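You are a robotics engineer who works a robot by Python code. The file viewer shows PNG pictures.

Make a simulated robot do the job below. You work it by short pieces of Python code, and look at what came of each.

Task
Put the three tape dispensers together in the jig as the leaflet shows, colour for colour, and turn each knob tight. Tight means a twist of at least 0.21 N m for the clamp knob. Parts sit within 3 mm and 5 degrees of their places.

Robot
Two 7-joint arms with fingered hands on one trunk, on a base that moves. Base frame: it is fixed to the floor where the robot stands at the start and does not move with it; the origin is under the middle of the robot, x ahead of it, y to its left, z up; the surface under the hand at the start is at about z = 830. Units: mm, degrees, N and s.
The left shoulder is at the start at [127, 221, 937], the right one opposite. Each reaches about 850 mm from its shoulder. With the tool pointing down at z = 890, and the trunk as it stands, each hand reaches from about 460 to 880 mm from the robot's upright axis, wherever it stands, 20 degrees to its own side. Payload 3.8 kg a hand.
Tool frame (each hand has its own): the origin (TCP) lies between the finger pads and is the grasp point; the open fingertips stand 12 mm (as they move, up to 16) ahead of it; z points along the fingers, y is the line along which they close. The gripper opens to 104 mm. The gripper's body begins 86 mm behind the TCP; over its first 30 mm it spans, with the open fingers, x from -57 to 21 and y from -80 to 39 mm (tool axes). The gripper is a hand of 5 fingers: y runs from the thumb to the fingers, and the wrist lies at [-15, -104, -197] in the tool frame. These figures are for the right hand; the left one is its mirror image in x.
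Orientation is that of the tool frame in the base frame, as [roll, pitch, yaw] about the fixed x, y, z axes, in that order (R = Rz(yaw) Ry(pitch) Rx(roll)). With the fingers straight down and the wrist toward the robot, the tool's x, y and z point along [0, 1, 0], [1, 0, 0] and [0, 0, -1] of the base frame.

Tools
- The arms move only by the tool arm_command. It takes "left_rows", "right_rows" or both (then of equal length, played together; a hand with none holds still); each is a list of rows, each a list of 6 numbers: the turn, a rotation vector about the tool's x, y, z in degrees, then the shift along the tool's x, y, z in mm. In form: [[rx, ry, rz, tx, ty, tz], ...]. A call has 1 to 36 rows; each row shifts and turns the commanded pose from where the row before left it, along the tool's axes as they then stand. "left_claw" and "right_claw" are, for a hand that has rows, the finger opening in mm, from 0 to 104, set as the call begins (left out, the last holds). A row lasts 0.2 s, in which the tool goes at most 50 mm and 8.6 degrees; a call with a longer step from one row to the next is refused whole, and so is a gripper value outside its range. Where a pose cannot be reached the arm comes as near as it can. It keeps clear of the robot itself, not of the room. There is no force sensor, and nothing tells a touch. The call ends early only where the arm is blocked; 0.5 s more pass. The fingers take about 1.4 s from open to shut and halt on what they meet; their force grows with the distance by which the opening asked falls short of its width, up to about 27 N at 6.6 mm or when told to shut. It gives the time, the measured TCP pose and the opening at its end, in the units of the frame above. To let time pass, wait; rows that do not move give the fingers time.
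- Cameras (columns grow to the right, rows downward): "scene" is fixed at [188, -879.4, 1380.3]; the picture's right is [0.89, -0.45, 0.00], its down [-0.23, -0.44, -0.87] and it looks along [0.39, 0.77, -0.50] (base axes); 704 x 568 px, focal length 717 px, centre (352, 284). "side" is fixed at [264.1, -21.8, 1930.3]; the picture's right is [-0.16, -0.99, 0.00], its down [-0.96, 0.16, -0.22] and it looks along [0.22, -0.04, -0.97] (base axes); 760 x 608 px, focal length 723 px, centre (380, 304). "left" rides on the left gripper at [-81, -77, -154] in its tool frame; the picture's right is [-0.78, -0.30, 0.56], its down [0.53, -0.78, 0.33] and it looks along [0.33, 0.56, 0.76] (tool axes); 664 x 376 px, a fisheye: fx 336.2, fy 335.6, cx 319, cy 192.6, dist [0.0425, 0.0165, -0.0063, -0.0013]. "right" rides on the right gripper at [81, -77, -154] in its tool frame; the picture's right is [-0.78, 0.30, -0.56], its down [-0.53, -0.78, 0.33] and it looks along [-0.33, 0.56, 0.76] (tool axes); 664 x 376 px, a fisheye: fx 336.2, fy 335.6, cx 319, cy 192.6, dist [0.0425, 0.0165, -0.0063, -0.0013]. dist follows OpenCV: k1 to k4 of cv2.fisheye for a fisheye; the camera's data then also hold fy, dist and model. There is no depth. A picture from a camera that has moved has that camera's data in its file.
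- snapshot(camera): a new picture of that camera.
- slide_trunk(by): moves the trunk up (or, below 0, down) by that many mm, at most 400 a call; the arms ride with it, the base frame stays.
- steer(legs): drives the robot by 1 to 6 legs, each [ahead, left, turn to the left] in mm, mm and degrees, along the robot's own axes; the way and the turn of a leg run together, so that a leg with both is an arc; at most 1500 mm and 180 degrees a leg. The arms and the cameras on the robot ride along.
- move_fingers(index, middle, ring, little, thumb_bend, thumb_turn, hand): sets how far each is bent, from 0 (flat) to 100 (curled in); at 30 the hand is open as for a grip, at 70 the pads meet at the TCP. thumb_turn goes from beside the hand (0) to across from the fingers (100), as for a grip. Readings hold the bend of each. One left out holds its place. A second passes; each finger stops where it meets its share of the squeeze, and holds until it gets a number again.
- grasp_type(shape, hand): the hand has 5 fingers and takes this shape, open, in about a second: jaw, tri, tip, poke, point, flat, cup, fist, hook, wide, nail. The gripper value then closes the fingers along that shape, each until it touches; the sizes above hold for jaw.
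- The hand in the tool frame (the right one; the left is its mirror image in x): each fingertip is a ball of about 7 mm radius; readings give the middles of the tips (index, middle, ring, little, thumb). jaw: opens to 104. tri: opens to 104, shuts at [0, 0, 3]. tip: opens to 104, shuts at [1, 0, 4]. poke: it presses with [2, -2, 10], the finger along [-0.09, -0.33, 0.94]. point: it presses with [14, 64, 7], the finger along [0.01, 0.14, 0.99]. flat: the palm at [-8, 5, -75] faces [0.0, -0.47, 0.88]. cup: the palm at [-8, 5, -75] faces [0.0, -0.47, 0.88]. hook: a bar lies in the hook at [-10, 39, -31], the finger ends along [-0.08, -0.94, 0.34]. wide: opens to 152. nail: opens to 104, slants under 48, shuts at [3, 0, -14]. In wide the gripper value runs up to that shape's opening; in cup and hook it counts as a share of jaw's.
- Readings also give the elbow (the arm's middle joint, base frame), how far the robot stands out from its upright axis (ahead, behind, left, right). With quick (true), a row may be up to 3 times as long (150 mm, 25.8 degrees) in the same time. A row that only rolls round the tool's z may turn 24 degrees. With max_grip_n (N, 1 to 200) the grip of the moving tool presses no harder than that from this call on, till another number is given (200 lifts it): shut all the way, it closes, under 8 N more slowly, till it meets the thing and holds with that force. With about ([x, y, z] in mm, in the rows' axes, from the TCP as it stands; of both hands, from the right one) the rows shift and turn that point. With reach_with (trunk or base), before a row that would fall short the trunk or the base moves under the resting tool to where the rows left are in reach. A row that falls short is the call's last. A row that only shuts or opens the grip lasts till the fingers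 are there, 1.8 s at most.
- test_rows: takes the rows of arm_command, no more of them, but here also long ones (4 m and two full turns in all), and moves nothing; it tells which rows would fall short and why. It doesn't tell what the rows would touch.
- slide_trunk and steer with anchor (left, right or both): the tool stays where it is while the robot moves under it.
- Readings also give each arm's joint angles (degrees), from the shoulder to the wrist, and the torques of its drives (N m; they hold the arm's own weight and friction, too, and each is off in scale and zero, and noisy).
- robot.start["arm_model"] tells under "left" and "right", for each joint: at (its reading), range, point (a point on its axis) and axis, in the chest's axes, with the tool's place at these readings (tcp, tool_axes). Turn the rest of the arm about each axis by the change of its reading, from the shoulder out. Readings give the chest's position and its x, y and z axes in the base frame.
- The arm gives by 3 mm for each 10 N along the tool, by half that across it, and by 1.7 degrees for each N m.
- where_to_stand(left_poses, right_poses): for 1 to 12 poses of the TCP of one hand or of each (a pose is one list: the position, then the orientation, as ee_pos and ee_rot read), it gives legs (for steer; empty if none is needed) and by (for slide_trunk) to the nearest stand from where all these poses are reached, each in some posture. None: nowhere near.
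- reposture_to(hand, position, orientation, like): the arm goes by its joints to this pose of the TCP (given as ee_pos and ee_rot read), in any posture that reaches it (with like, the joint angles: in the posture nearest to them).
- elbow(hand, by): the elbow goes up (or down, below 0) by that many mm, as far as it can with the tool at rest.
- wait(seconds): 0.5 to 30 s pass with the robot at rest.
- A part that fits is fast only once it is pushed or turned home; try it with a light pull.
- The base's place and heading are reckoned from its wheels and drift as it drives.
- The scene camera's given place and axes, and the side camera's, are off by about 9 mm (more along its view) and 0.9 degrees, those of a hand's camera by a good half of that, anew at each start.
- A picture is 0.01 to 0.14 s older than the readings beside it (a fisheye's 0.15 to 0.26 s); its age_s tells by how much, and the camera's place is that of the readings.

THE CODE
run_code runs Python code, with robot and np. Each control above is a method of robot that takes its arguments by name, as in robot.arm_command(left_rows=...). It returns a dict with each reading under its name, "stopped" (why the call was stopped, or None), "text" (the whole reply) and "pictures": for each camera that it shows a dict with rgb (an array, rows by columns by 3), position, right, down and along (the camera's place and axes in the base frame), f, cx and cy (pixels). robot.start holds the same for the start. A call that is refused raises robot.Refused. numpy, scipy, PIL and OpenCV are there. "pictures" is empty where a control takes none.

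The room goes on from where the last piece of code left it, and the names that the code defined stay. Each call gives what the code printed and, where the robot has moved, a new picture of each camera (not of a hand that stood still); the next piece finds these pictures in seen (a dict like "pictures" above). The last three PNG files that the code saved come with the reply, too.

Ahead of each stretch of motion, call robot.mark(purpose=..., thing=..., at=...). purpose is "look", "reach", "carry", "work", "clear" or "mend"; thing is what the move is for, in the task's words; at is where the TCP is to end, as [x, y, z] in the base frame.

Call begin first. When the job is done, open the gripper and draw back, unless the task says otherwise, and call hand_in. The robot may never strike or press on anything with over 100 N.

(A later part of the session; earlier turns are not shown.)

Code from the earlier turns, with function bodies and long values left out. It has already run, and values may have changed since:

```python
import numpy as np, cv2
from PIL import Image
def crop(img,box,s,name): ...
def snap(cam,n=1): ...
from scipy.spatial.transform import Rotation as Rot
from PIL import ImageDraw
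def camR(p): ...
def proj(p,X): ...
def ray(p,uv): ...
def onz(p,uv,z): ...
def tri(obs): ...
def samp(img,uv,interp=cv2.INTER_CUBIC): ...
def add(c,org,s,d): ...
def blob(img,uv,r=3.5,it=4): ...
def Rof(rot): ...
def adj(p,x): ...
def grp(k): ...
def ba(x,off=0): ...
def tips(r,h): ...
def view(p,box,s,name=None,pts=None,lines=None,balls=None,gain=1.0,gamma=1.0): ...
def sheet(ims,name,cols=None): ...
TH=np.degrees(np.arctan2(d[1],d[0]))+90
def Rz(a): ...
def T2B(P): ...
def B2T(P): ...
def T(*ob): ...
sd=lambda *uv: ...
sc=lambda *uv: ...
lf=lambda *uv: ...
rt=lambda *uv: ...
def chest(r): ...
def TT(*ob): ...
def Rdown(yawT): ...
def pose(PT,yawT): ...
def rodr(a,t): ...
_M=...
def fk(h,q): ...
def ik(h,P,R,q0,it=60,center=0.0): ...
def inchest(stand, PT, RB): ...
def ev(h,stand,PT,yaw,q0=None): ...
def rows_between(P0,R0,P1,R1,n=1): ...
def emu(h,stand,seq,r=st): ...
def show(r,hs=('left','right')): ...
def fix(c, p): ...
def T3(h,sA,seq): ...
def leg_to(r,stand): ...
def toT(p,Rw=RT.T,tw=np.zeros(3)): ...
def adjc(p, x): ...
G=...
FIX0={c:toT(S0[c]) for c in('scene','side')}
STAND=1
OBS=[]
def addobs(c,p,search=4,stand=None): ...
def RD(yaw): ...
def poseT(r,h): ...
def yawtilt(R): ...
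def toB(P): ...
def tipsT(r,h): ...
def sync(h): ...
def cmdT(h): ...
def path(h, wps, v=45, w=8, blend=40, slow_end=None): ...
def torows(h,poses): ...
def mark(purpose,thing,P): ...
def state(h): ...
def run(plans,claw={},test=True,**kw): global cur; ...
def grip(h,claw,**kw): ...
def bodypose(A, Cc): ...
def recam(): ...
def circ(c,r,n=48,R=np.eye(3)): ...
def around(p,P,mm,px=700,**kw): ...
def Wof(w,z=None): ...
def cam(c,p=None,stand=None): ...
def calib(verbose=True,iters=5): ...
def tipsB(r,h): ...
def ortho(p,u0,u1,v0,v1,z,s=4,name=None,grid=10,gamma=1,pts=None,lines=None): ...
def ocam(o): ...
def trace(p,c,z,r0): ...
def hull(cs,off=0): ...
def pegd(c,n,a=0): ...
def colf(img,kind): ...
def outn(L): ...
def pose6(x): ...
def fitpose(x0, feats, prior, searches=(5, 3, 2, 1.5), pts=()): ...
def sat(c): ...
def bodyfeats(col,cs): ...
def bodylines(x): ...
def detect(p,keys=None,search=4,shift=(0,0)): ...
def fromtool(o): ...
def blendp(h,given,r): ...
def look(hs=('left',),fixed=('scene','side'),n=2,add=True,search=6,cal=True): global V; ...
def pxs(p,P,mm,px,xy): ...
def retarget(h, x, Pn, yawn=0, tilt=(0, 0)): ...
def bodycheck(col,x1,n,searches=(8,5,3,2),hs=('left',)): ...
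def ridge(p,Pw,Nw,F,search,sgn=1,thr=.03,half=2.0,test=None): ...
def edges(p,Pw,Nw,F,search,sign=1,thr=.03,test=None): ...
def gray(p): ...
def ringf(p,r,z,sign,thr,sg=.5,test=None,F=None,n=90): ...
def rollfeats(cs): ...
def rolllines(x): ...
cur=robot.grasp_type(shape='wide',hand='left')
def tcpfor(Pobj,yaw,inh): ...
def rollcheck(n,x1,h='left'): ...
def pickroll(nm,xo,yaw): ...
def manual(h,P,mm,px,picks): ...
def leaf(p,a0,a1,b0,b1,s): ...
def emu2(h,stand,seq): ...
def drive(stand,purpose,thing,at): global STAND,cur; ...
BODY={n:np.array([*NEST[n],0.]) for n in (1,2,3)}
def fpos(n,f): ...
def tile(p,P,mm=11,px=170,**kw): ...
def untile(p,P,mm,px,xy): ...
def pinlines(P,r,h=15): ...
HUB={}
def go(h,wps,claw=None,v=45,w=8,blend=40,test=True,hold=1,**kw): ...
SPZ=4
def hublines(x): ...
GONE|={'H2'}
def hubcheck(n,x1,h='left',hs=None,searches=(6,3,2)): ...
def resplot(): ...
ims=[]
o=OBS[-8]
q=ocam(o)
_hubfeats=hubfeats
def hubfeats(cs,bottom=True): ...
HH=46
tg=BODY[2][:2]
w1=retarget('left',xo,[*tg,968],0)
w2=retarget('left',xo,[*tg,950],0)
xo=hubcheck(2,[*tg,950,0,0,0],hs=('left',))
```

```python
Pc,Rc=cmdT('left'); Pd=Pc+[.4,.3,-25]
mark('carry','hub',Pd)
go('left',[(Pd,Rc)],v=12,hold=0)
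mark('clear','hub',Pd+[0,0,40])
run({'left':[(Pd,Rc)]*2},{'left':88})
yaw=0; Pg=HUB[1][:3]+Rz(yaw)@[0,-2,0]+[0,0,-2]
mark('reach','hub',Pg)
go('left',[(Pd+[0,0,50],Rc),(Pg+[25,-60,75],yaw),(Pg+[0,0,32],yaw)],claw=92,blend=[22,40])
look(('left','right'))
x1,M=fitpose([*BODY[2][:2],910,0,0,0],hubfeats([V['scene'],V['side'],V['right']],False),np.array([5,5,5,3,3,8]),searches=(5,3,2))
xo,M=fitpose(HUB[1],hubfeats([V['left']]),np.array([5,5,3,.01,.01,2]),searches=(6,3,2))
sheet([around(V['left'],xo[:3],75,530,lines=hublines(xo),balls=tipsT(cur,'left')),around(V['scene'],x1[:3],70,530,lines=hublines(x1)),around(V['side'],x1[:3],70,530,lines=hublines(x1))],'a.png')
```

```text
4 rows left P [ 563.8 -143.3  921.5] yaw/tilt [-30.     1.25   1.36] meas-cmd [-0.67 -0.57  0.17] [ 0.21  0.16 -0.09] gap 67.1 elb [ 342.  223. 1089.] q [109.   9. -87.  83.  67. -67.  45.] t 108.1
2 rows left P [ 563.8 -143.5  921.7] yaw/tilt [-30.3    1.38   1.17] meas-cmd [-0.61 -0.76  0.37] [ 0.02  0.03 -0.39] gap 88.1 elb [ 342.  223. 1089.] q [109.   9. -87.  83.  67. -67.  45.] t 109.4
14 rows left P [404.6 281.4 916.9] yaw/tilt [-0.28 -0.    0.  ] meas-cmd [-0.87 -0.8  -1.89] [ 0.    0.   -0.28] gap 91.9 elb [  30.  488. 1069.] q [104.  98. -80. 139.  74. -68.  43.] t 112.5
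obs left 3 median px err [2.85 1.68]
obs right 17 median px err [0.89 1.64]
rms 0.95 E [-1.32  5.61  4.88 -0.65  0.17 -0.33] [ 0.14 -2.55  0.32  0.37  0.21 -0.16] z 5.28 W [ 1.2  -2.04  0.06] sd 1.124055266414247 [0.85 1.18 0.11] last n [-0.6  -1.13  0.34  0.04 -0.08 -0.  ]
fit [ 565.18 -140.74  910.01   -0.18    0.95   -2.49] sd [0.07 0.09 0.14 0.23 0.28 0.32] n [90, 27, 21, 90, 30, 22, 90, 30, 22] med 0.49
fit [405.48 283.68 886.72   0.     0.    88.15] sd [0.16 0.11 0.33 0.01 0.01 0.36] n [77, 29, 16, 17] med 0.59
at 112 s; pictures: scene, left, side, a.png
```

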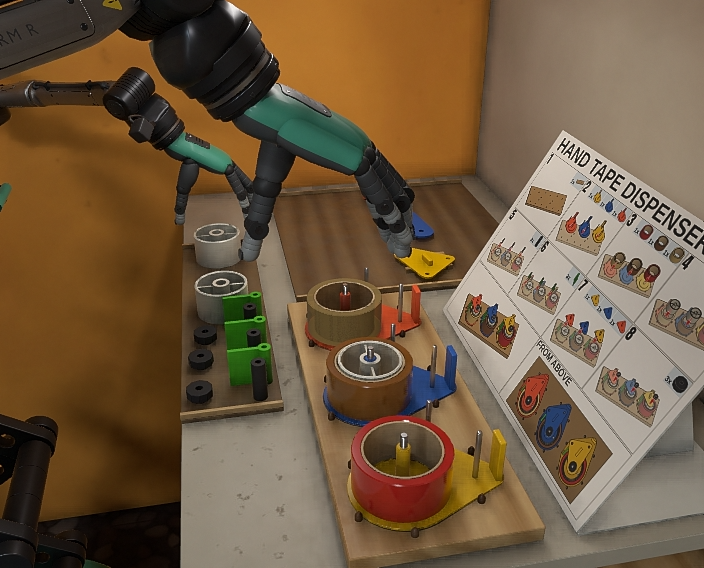

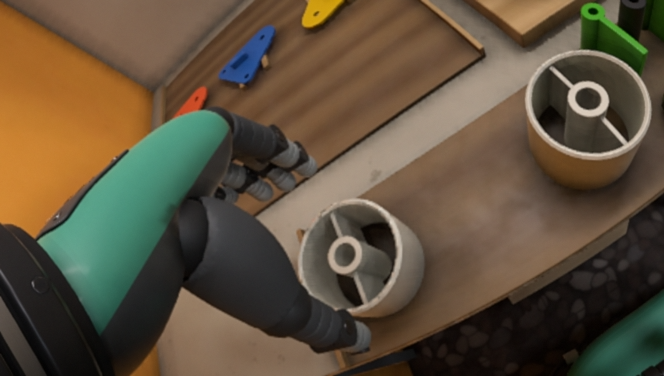

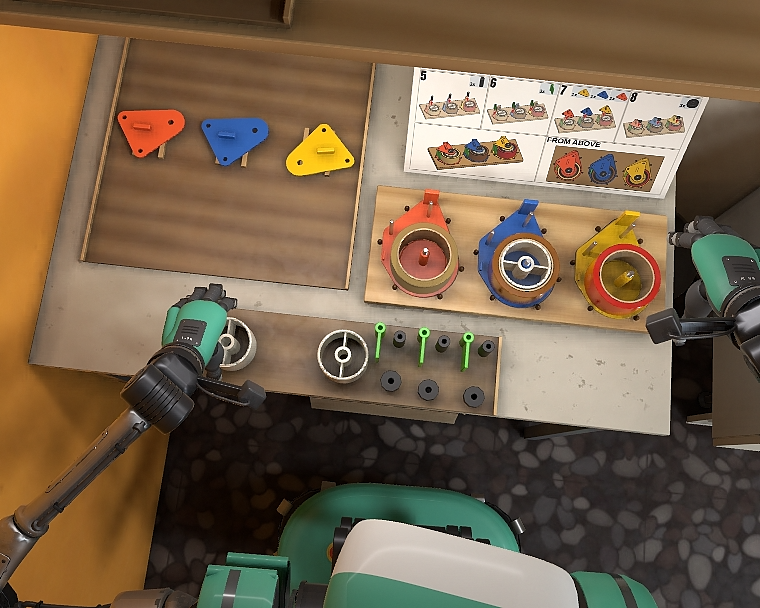

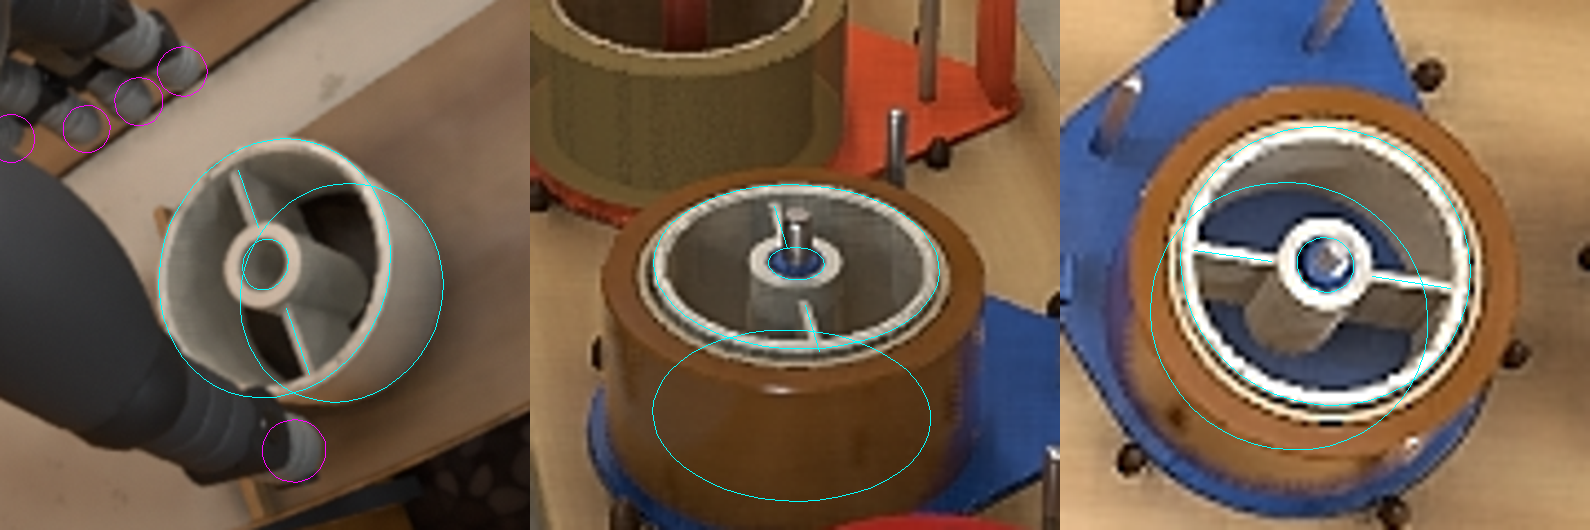

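```python
Pg=HUB[1][:3]+Rz(yaw)@[0,-2,0]+[0,0,-2]+[.5,.3,0]
mark('reach','hub',Pg)
go('left',[(Pg,yaw)],v=20,hold=0)
grip('left',65); assert 63<cur['left_finger_gap']<76
GONE|={'H1'}
Pc,Rc=cmdT('left'); inh=Rc.T@(HUB[1][:3]-Pc)+[1,0,0]; print(inh)
Ph=tcpfor([*BODY[1][:2],978],-88,inh)
mark('carry','hub',Ph-[0,0,56])
go('left',[(Pc+[0,0,55],0),([510,140,990],-50),(Ph+[0,0,14],-88),(Ph,-88)],blend=[25,60,8],v=[35,45,45,15])
xo=hubcheck(1,[*BODY[1][:2],978,0,0,0],hs=('left','right'))
```

```text
3 rows left P [406.1 282.3 887.7] yaw/tilt [-0.18 -0.   -0.1 ] meas-cmd [ 0.15 -0.18  0.9 ] [-0.1   0.   -0.18] gap 91.9 elb [  29.  486. 1067.] q [100.  99. -83. 140.  68. -64.  45.] t 113.4
1 rows left P [406.1 282.6 887.8] yaw/tilt [-0.18  0.1  -0.1 ] meas-cmd [0.19 0.04 1.  ] [-0.1  -0.1  -0.18] gap 64.7 elb [  29.  486. 1067.] q [100.  99. -83. 140.  68. -64.  45.] t 114.7
tips [[-5.8, 43.1, 3.3], [12.7, 42.7, 4.0], [27.9, 37.1, 0.0], [42.3, 36.2, -10.8], [0.1, -37.9, 3.6]] bend [42.0, 43.0, 47.0, 48.0, 47.0, 100.0]
[ 2.7 -0.5 -2. ]
16 rows left P [561.8   6.8 975.5] yaw/tilt [-88.08   0.11  -0.2 ] meas-cmd [-0.5  -0.87 -0.52] [-0.2  -0.11 -0.08] gap 65.4 elb [ 322.  306. 1089.] q [108.  27. -78.  72. 115. -78. -44.] t 118.4
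obs left 16 median px err [-0.8   1.01]
obs right 15 median px err [0.61 0.9 ]
rms 0.98 E [-1.41  5.69  5.04 -0.64  0.18 -0.33] [ 0.13 -2.69  0.43  0.38  0.18 -0.14] z 5.37 W [ 1.13 -2.34  0.06] sd 1.1075200890040087 [0.73 1.1  0.11] last n [ 0.09 -0.19  0.11  0.08 -0.1   0.06]
fit [563.68   5.75 978.29   0.27   1.67   2.28] sd [0.07 0.1  0.13 0.25 0.2  1.57] n [28, 7, 38, 4, 23, 37, 6, 3, 35, 31] med 0.39
bottom centre [562.27   5.93 930.31] off [-2.75 -2.3 ]
at 118 s; pictures: scene, left, side, a.png
```

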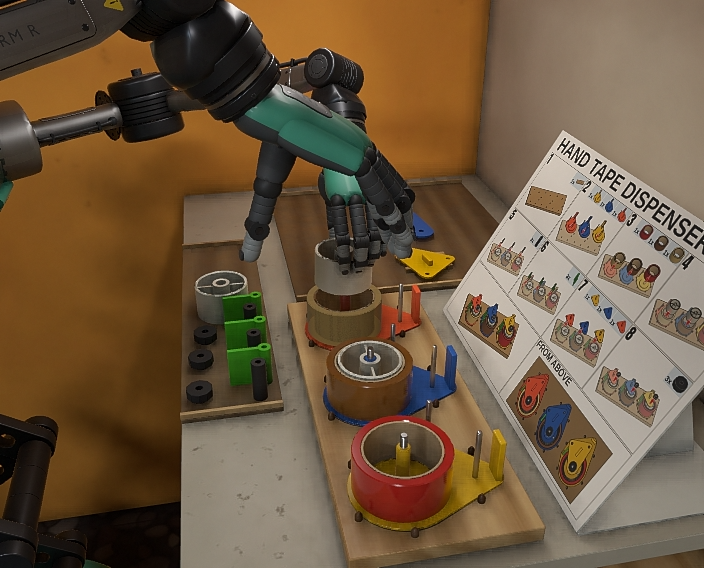

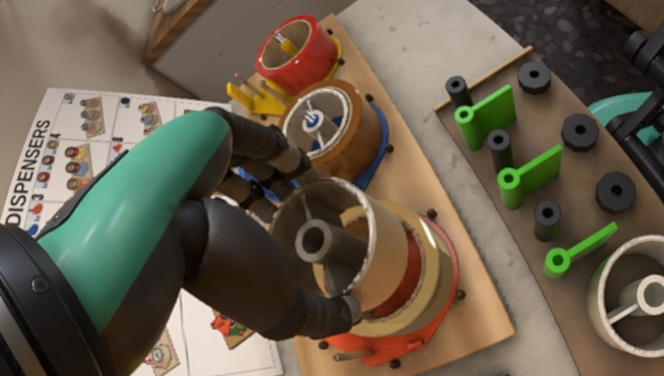

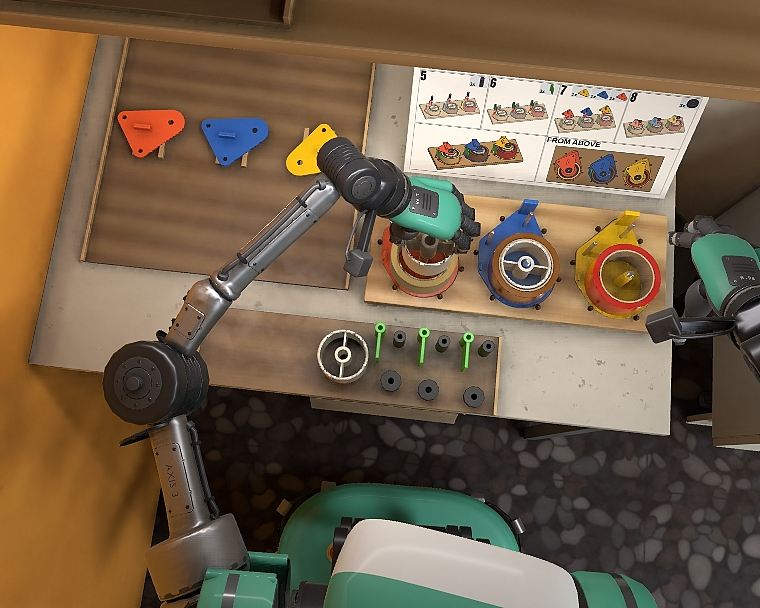

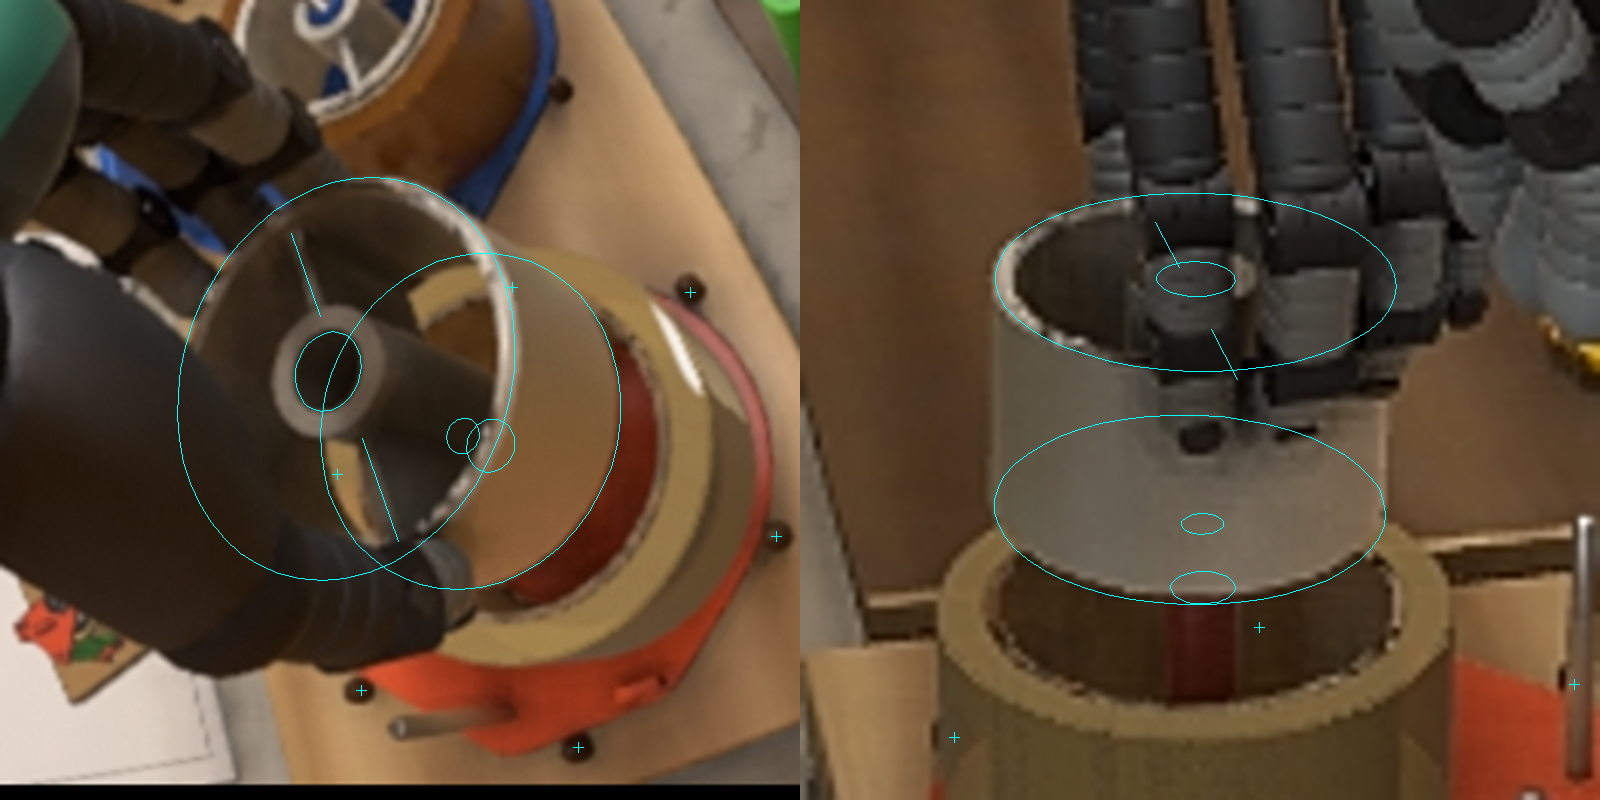

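```python
def logmin(p): return np.log(p['rgb'].min(2).astype(np.float32)+12)*.4
def hubfeats(cs,bottom=True):
    Fs=[logmin(p) for p in cs]
    def feats(x):
        out=[]; P,R=pose6(x)
        for p,F in zip(cs,Fs):
            k=p['f']/np.linalg.norm(x[:3]-p['position']); wt=lambda c:(c.min(1)>35)&(sat(c)<.42)
            out.append(ringf(p,35.5,0,(1,max(2,2.8*k)),.07,F=F,test=wt))
            out.append(ringf(p,9.6,0,(1,max(2.5,3.6*k)),.07,F=F,test=wt,n=30))
            s=np.r_[np.arange(-30,-14,1.5),np.arange(15,31,1.5)]; L=np.stack([0*s,s,0*s-SPZ],1)
            out.append((p,L,np.tile([1.,0,0],(len(L),1)),F,(1,max(2,2.8*k)),.07,wt,.5))
            L=circ([0,0,-HH],37,90)[:-1]; N=(L-[0,0,-HH])/37; cv_=(p['position']-P)@R; d=cv_-L; fac=(d*N).sum(1)/np.linalg.norm(d[:,:2],axis=1)>.15
            if bottom and np.hypot(*cv_[:2])/abs(cv_[2])>.4: out.append((p,L[fac],N[fac],F,1,.08,lambda i,o:(i.min(1)>40),.5))
        return out
    return feats
def hublines(x):
    P,R=pose6(x); return [L@R.T+P for L in (circ([0,0,0],37),circ([0,0,0],7.25),circ([0,0,-HH],37),np.array([[0,-33,-SPZ],[0,-13,-SPZ]]),np.array([[0,33,-SPZ],[0,13,-SPZ]]))]
for cs in (['scene','right','side'],['left'],['left','scene','right','side']):
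    x,M=fitpose(xo,hubfeats([V[c] for c in cs]),np.array([5,5,5,3,3,5]),searches=(4,3,2)); print(cs,'bottom',pose6(x)[0]+pose6(x)[1]@[0,0,-HH]-[*BODY[1][:2],0])
xo=x
sheet([around(V[c],xo[:3]-[0,0,22],60,700,lines=hublines(xo),gamma=.7) for c in ('left','scene','right','side')],'a.png',2)
```

```text
fit [563.72   6.23 977.86  -0.56   2.06   1.67] sd [0.1  0.14 0.16 0.25 0.23 0.71] n [51, 20, 1, 33, 60, 24, 11, 36, 54, 25, 17] med 0.66
['scene', 'right', 'side'] bottom [ -2.94  -2.49 931.89]
fit [563.52   5.87 978.08   0.7    1.47   2.33] sd [0.15 0.2  0.41 0.25 0.2  0.55] n [42, 29, 14, 28] med 0.64
['left'] bottom [ -2.71  -1.84 932.1 ]
fit [563.65   6.04 977.98   0.08   1.91   1.45] sd [0.07 0.07 0.1  0.18 0.16 0.45] n [41, 26, 14, 28, 48, 20, 1, 32, 61, 24, 10, 36, 55, 25, 16] med 0.73
['left', 'scene', 'right', 'side'] bottom [ -2.9   -2.16 932.01]
at 118 s; pictures: a.png
```

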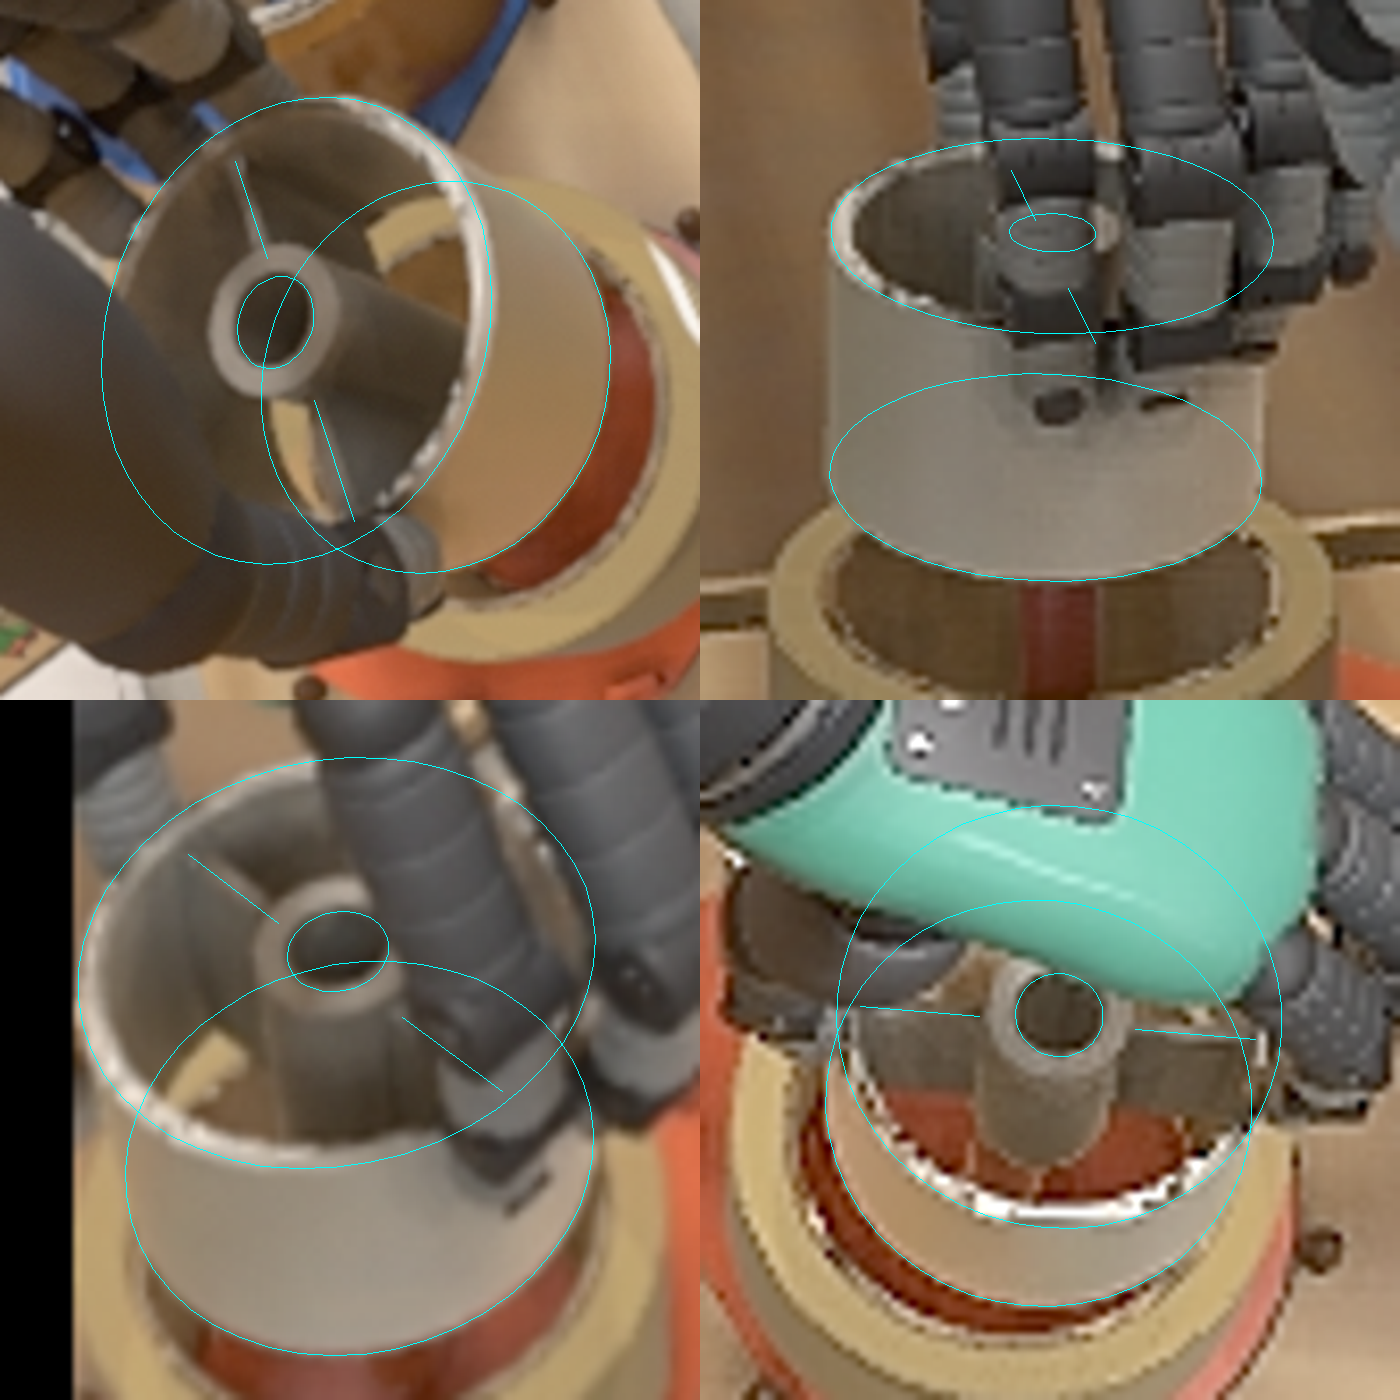

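```python
tg=BODY[1][:2]+[0,.3]
w1=retarget('left',xo,[*tg,973],1); w2=retarget('left',xo,[*tg,950],1)
mark('carry','hub',w2[0]-[0,0,26])
go('left',[w1,w2],v=[6,7],w=5,blend=1)
xo=hubcheck(1,[*tg,950,0,0,1],hs=('left',))
```

```text
7 rows left P [562.7  10.4 948.4] yaw/tilt [-88.57   1.8    0.14] meas-cmd [-0.97  0.55  0.31] [ 0.2   0.12 -0.12] gap 66.5 elb [ 316.  319. 1074.] q [105.  29. -78.  76. 112. -74. -46.] t 120.3
obs left 17 median px err [-0.29  0.96]
rms 1.04 E [-1.44  5.69  5.12 -0.63  0.18 -0.33] [ 0.06 -2.78  0.48  0.38  0.18 -0.15] z 5.43 W [ 1.06 -2.31  0.05] sd 1.0999914772961035 [0.67 1.06 0.1 ] last n [-0.1  -0.26 -0.09  0.1   0.05  0.04]
fit [563.87   9.44 952.37  -0.33  -1.26   1.77] sd [0.08 0.12 0.18 0.27 0.17 0.47] n [39, 29, 10, 18, 52, 13, 38, 50, 19, 8] med 1.02
bottom centre [564.94   9.19 904.38] off [-0.08  0.97]
at 120 s; pictures: scene, left, side, a.png
```

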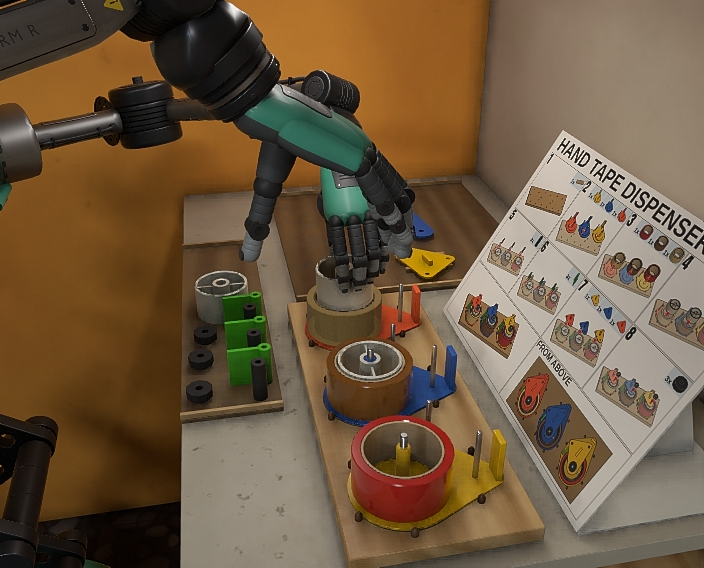

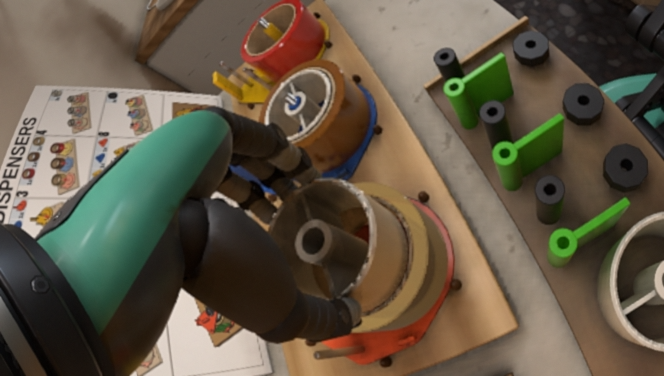

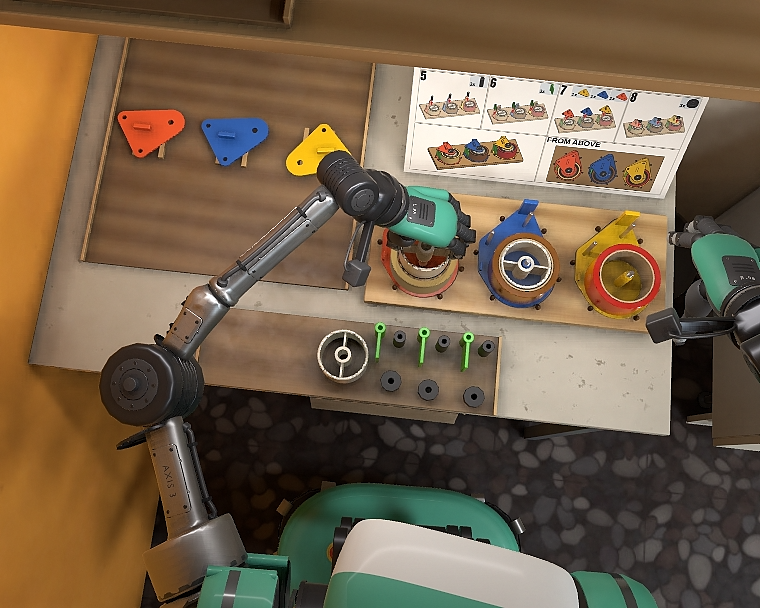

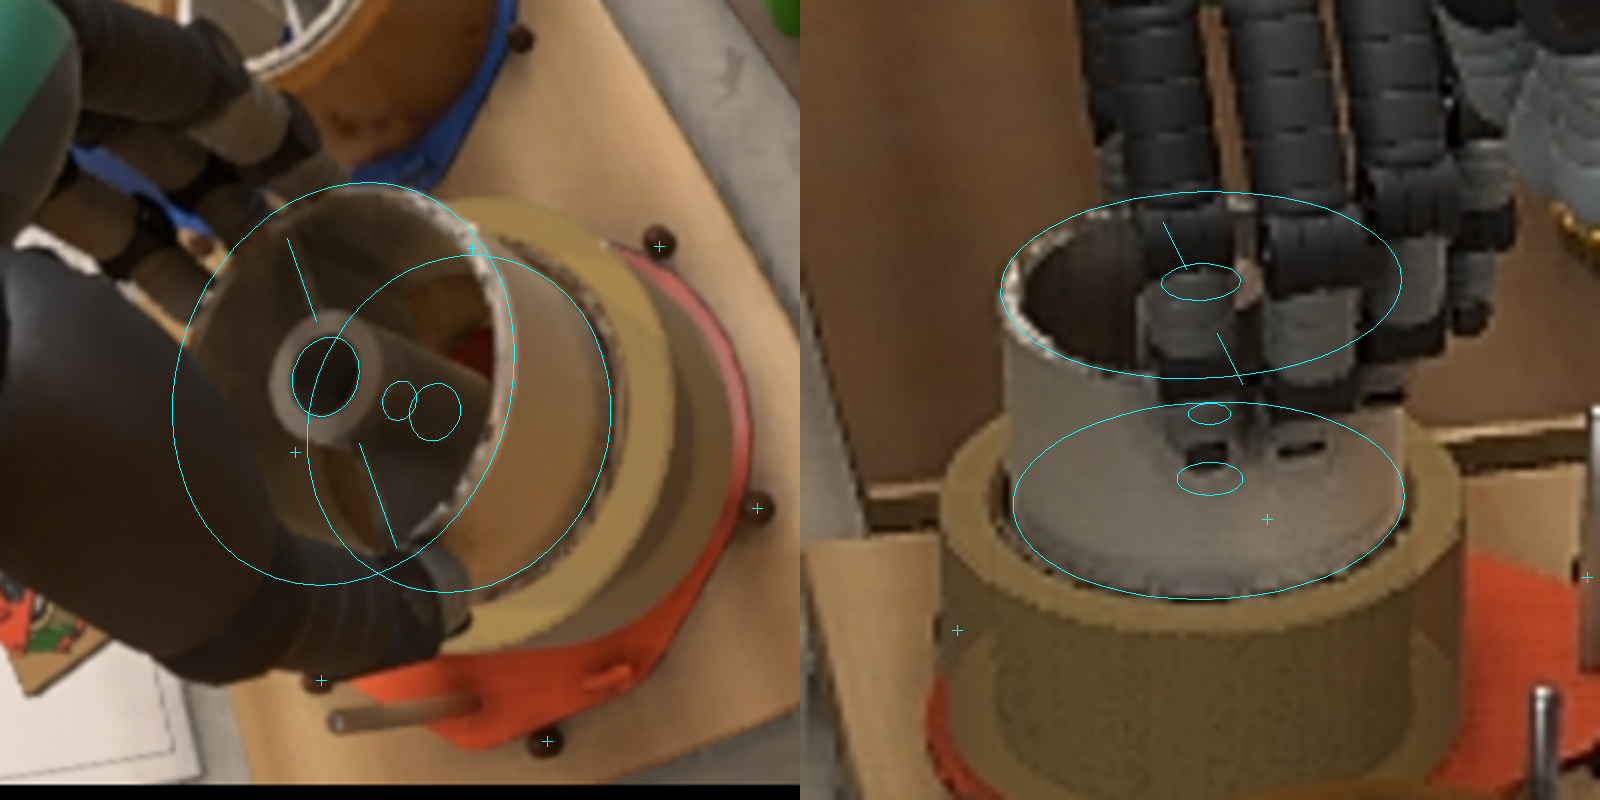

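```python
Pc,Rc=cmdT('left'); Pd=Pc+[.4,-.3,-25]
mark('carry','hub',Pd)
go('left',[(Pd,Rc)],v=12,hold=0)
mark('clear','hub',[570,270,1020])
run({'left':[(Pd,Rc)]*2},{'left':88})
go('left',[(Pd+[0,0,60],Rc),([570,270,1020],-30)],blend=25,hold=0)
x,y,hd=cur['robot x, y, heading']; Rw,tw=Wof(G['W'][STAND]); sB=(*(Rw@[x,y,0]+tw)[:2],hd-TH+G['W'][STAND][2]); print(sB)
emu2('right',sB,[((406,112,960),35),((406,112,886),35),((406,112,990),35),((565,-291,990),-55),((565,-291,915),-55),((565,-291,990),-55),((440,-97,940),0),((440,-97,886),0),((440,-97,980),0),((641,-291,980),45),((641,-291,915),45),((641,-291,980),45),((440,32,940),0),((440,32,886),0),((440,32,980),0),((641,8,980),45),((641,8,915),45)])
emu2('right',sB,[((424,62,960),90),((424,62,886),90),((424,62,980),90),((579,62,980),90),((579,62,912),90),((579,62,980),90),((424,-67,940),90),((424,-67,886),90),((424,-67,980),90),((579,-237,980),90),((579,-237,912),90)])
look(('left','right'))
x1,M=fitpose([*BODY[1][:2],910,0,0,0],hubfeats([V['scene'],V['side'],V['right'],V['left']],False),np.array([5,5,5,3,3,8]),searches=(5,3,2))
```

```text
4 rows left P [563.5   8.1 923.9] yaw/tilt [-88.58   1.8    0.14] meas-cmd [-0.53 -1.41  0.81] [ 0.2   0.12 -0.12] gap 66.4 elb [ 317.  320. 1063.] q [102.  30. -79.  77. 111. -72. -46.] t 121.4
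2 rows left P [563.7   8.1 923.5] yaw/tilt [-88.57   1.79   0.24] meas-cmd [-0.31 -1.45  0.41] [ 0.3   0.12 -0.12] gap 86.9 elb [ 317.  320. 1063.] q [102.  30. -79.  76. 111. -72. -46.] t 122.8
10 rows left P [ 569.2  270.  1020.7] yaw/tilt [-30.38   0.12  -0.19] meas-cmd [-0.76 -0.01  0.73] [-0.19 -0.12 -0.38] gap 87.3 elb [ 196.  447. 1098.] q [112.  63. -77.  90.  97. -73.  -4.] t 125.3
(np.float64(-17.313157583421997), np.float64(-35.786383766763564), np.float64(2.219466863299787))
    right right hand would fall short: row 1, 2, 3, 4, 13, 14, 15, 16, 17 (row 1: joint 2 at its end (1 is at the shoulder); short by 115.0 mm and 8.0 degrees; another posture of the arm reaches the last pose; with reach_with the robot looks for a place from which the r
    right right hand would fall short: row 1, 2, 3, 4, 5, 6, 7 (row 1: joint 2 at its end (1 is at the shoulder); short by 28.0 mm and 6.0 degrees; another posture of the arm reaches the last pose; with reach_with the robot looks for a place from which the rows are in r
obs left 12 median px err [-0.26  0.61]
obs right 17 median px err [0.95 0.74]
rms 1.04 E [-1.39  5.73  5.23 -0.62  0.16 -0.33] [-0.03 -2.96  0.42  0.39  0.18 -0.15] z 5.54 W [ 0.85 -2.54  0.06] sd 1.0973617099016553 [0.66 1.02 0.1 ] last n [-0.29 -0.55 -0.37  0.01 -0.07  0.01]
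fit [564.89   8.71 909.78  -0.08   0.34  -1.63] sd [0.06 0.07 0.08 0.16 0.22 0.25] n [90, 27, 16, 89, 30, 22, 90, 29, 22, 89, 28, 21] med 0.4
at 125 s; pictures: scene, left, side
```

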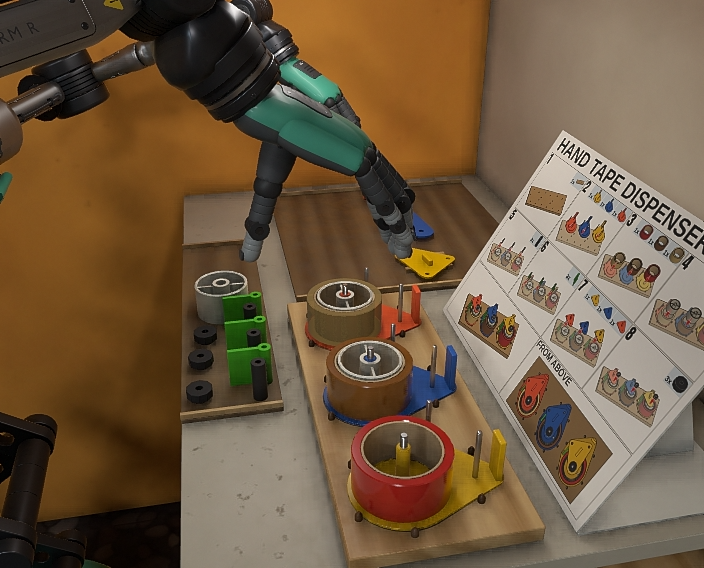

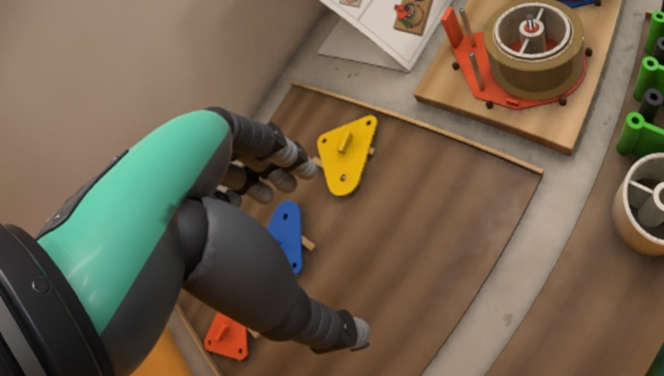

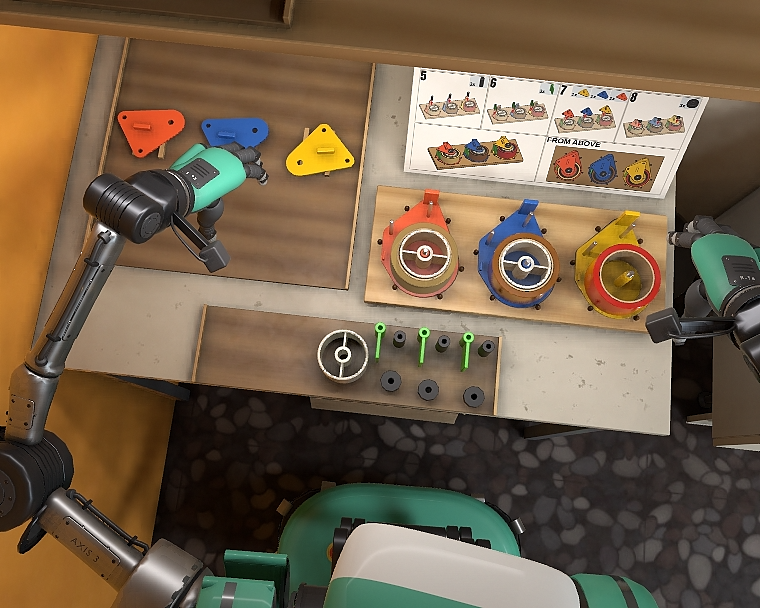

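```python
def chestT():
    Rw,tw=Wof(G['W'][STAND]); c,R=chest(cur); return Rw@c+tw,Rw@Rot.from_matrix(R).as_matrix()
def ikT(h,P,yaw,q0,center=0):
    c,R=chestT(); q,e,pts=ik(h,R.T@(np.array(P,float)-c),R.T@(RD(yaw) if np.isscalar(yaw) else yaw),q0,center=center); return q,e,pts@R.T+c
rng=np.random.default_rng(0); sols=[]
for i in range(60):
    lo,hi=_M['right']['rg'].T; q,e,pts=ikT('right',(430,0,1040),30,rng.uniform(lo,hi))
    if e<1 and pts[3][2]>1040: sols.append((q,pts))
for q,pts in sorted(sols,key=lambda s:s[0][0]): print(q.round(0),pts[3].round(0))
```

```text
[-60. 146. 104. 117.  81. -83.  58.] [ 317. -382. 1151.]
[-57. 146. 100. 117.  83. -81.  58.] [ 311. -384. 1164.]
[ -38.  145.   82.  117.  -87.   67. -122.] [ 275. -386. 1228.]
[ -37.  146.   80.  117.  -86.   66. -122.] [ 271. -386. 1234.]
[-36. 146.  79. 117.  95. -65.  58.] [ 270. -385. 1236.]
[-33. 146.  77. 117.  96. -63.  58.] [ 264. -384. 1245.]
[-30. 147.  74. 117.  98. -61.  58.] [ 256. -381. 1254.]
[-29. 147.  73. 117.  99. -60.  58.] [ 254. -380. 1258.]
[-29. 147.  73. 117.  99. -60.  58.] [ 253. -380. 1259.]
[  93.   22.  -50.  117.   63. -106.   50.] [ 347. -329. 1040.]
[  96.   24.  -53.  117. -115.  104. -128.] [ 346. -337. 1052.]
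[100.  27. -57. 117.  69. -99.  53.] [ 342. -351. 1074.]
[ 105.   29.  -62.  117. -108.   95. -125.] [ 338. -361. 1092.]
[106.  30. -63. 117.  73. -94.  55.] [ 336. -363. 1098.]
[ 108.   31.  -65.  117. -105.   92. -124.] [ 333. -367. 1107.]
[110.  31. -67. 117.  76. -91.  56.] [ 331. -371. 1115.]
[ 117.   33.  -74.  117. -100.   85. -123.] [ 321. -379. 1142.]
[133.  35. -89. 117.  88. -74.  59.] [ 294. -388. 1198.]
[ 150.   33. -107.  117.   98.  -61.   58.] [ 256. -381. 1255.]
[ 165.   28. -121.  117.  109.  -49.   54.] [ 214. -359. 1302.]
[ 165.   27. -122.  117.  110.  -48.   54.] [ 211. -358. 1305.]
[ 168.   26. -124.  117.  -67.   46. -127.] [ 203. -351. 1313.]
[ 168.   26. -124.  117.  -67.   45. -128.] [ 202. -351. 1313.]
at 125 s; pictures: none, as the robot has not moved
```

```python
look(('left','right'),add=False)
Image.fromarray(V['scene']['rgb']).resize((1408,1136),Image.BICUBIC).save('a.png')
Image.fromarray(V['side']['rgb']).resize((1520,1216),Image.BICUBIC).save('b.png')
sheet([Image.fromarray(V['left']['rgb']),Image.fromarray(V['right']['rgb'])],'c.png')
```

```text
at 125 s; pictures: a.png, b.png, c.png
```

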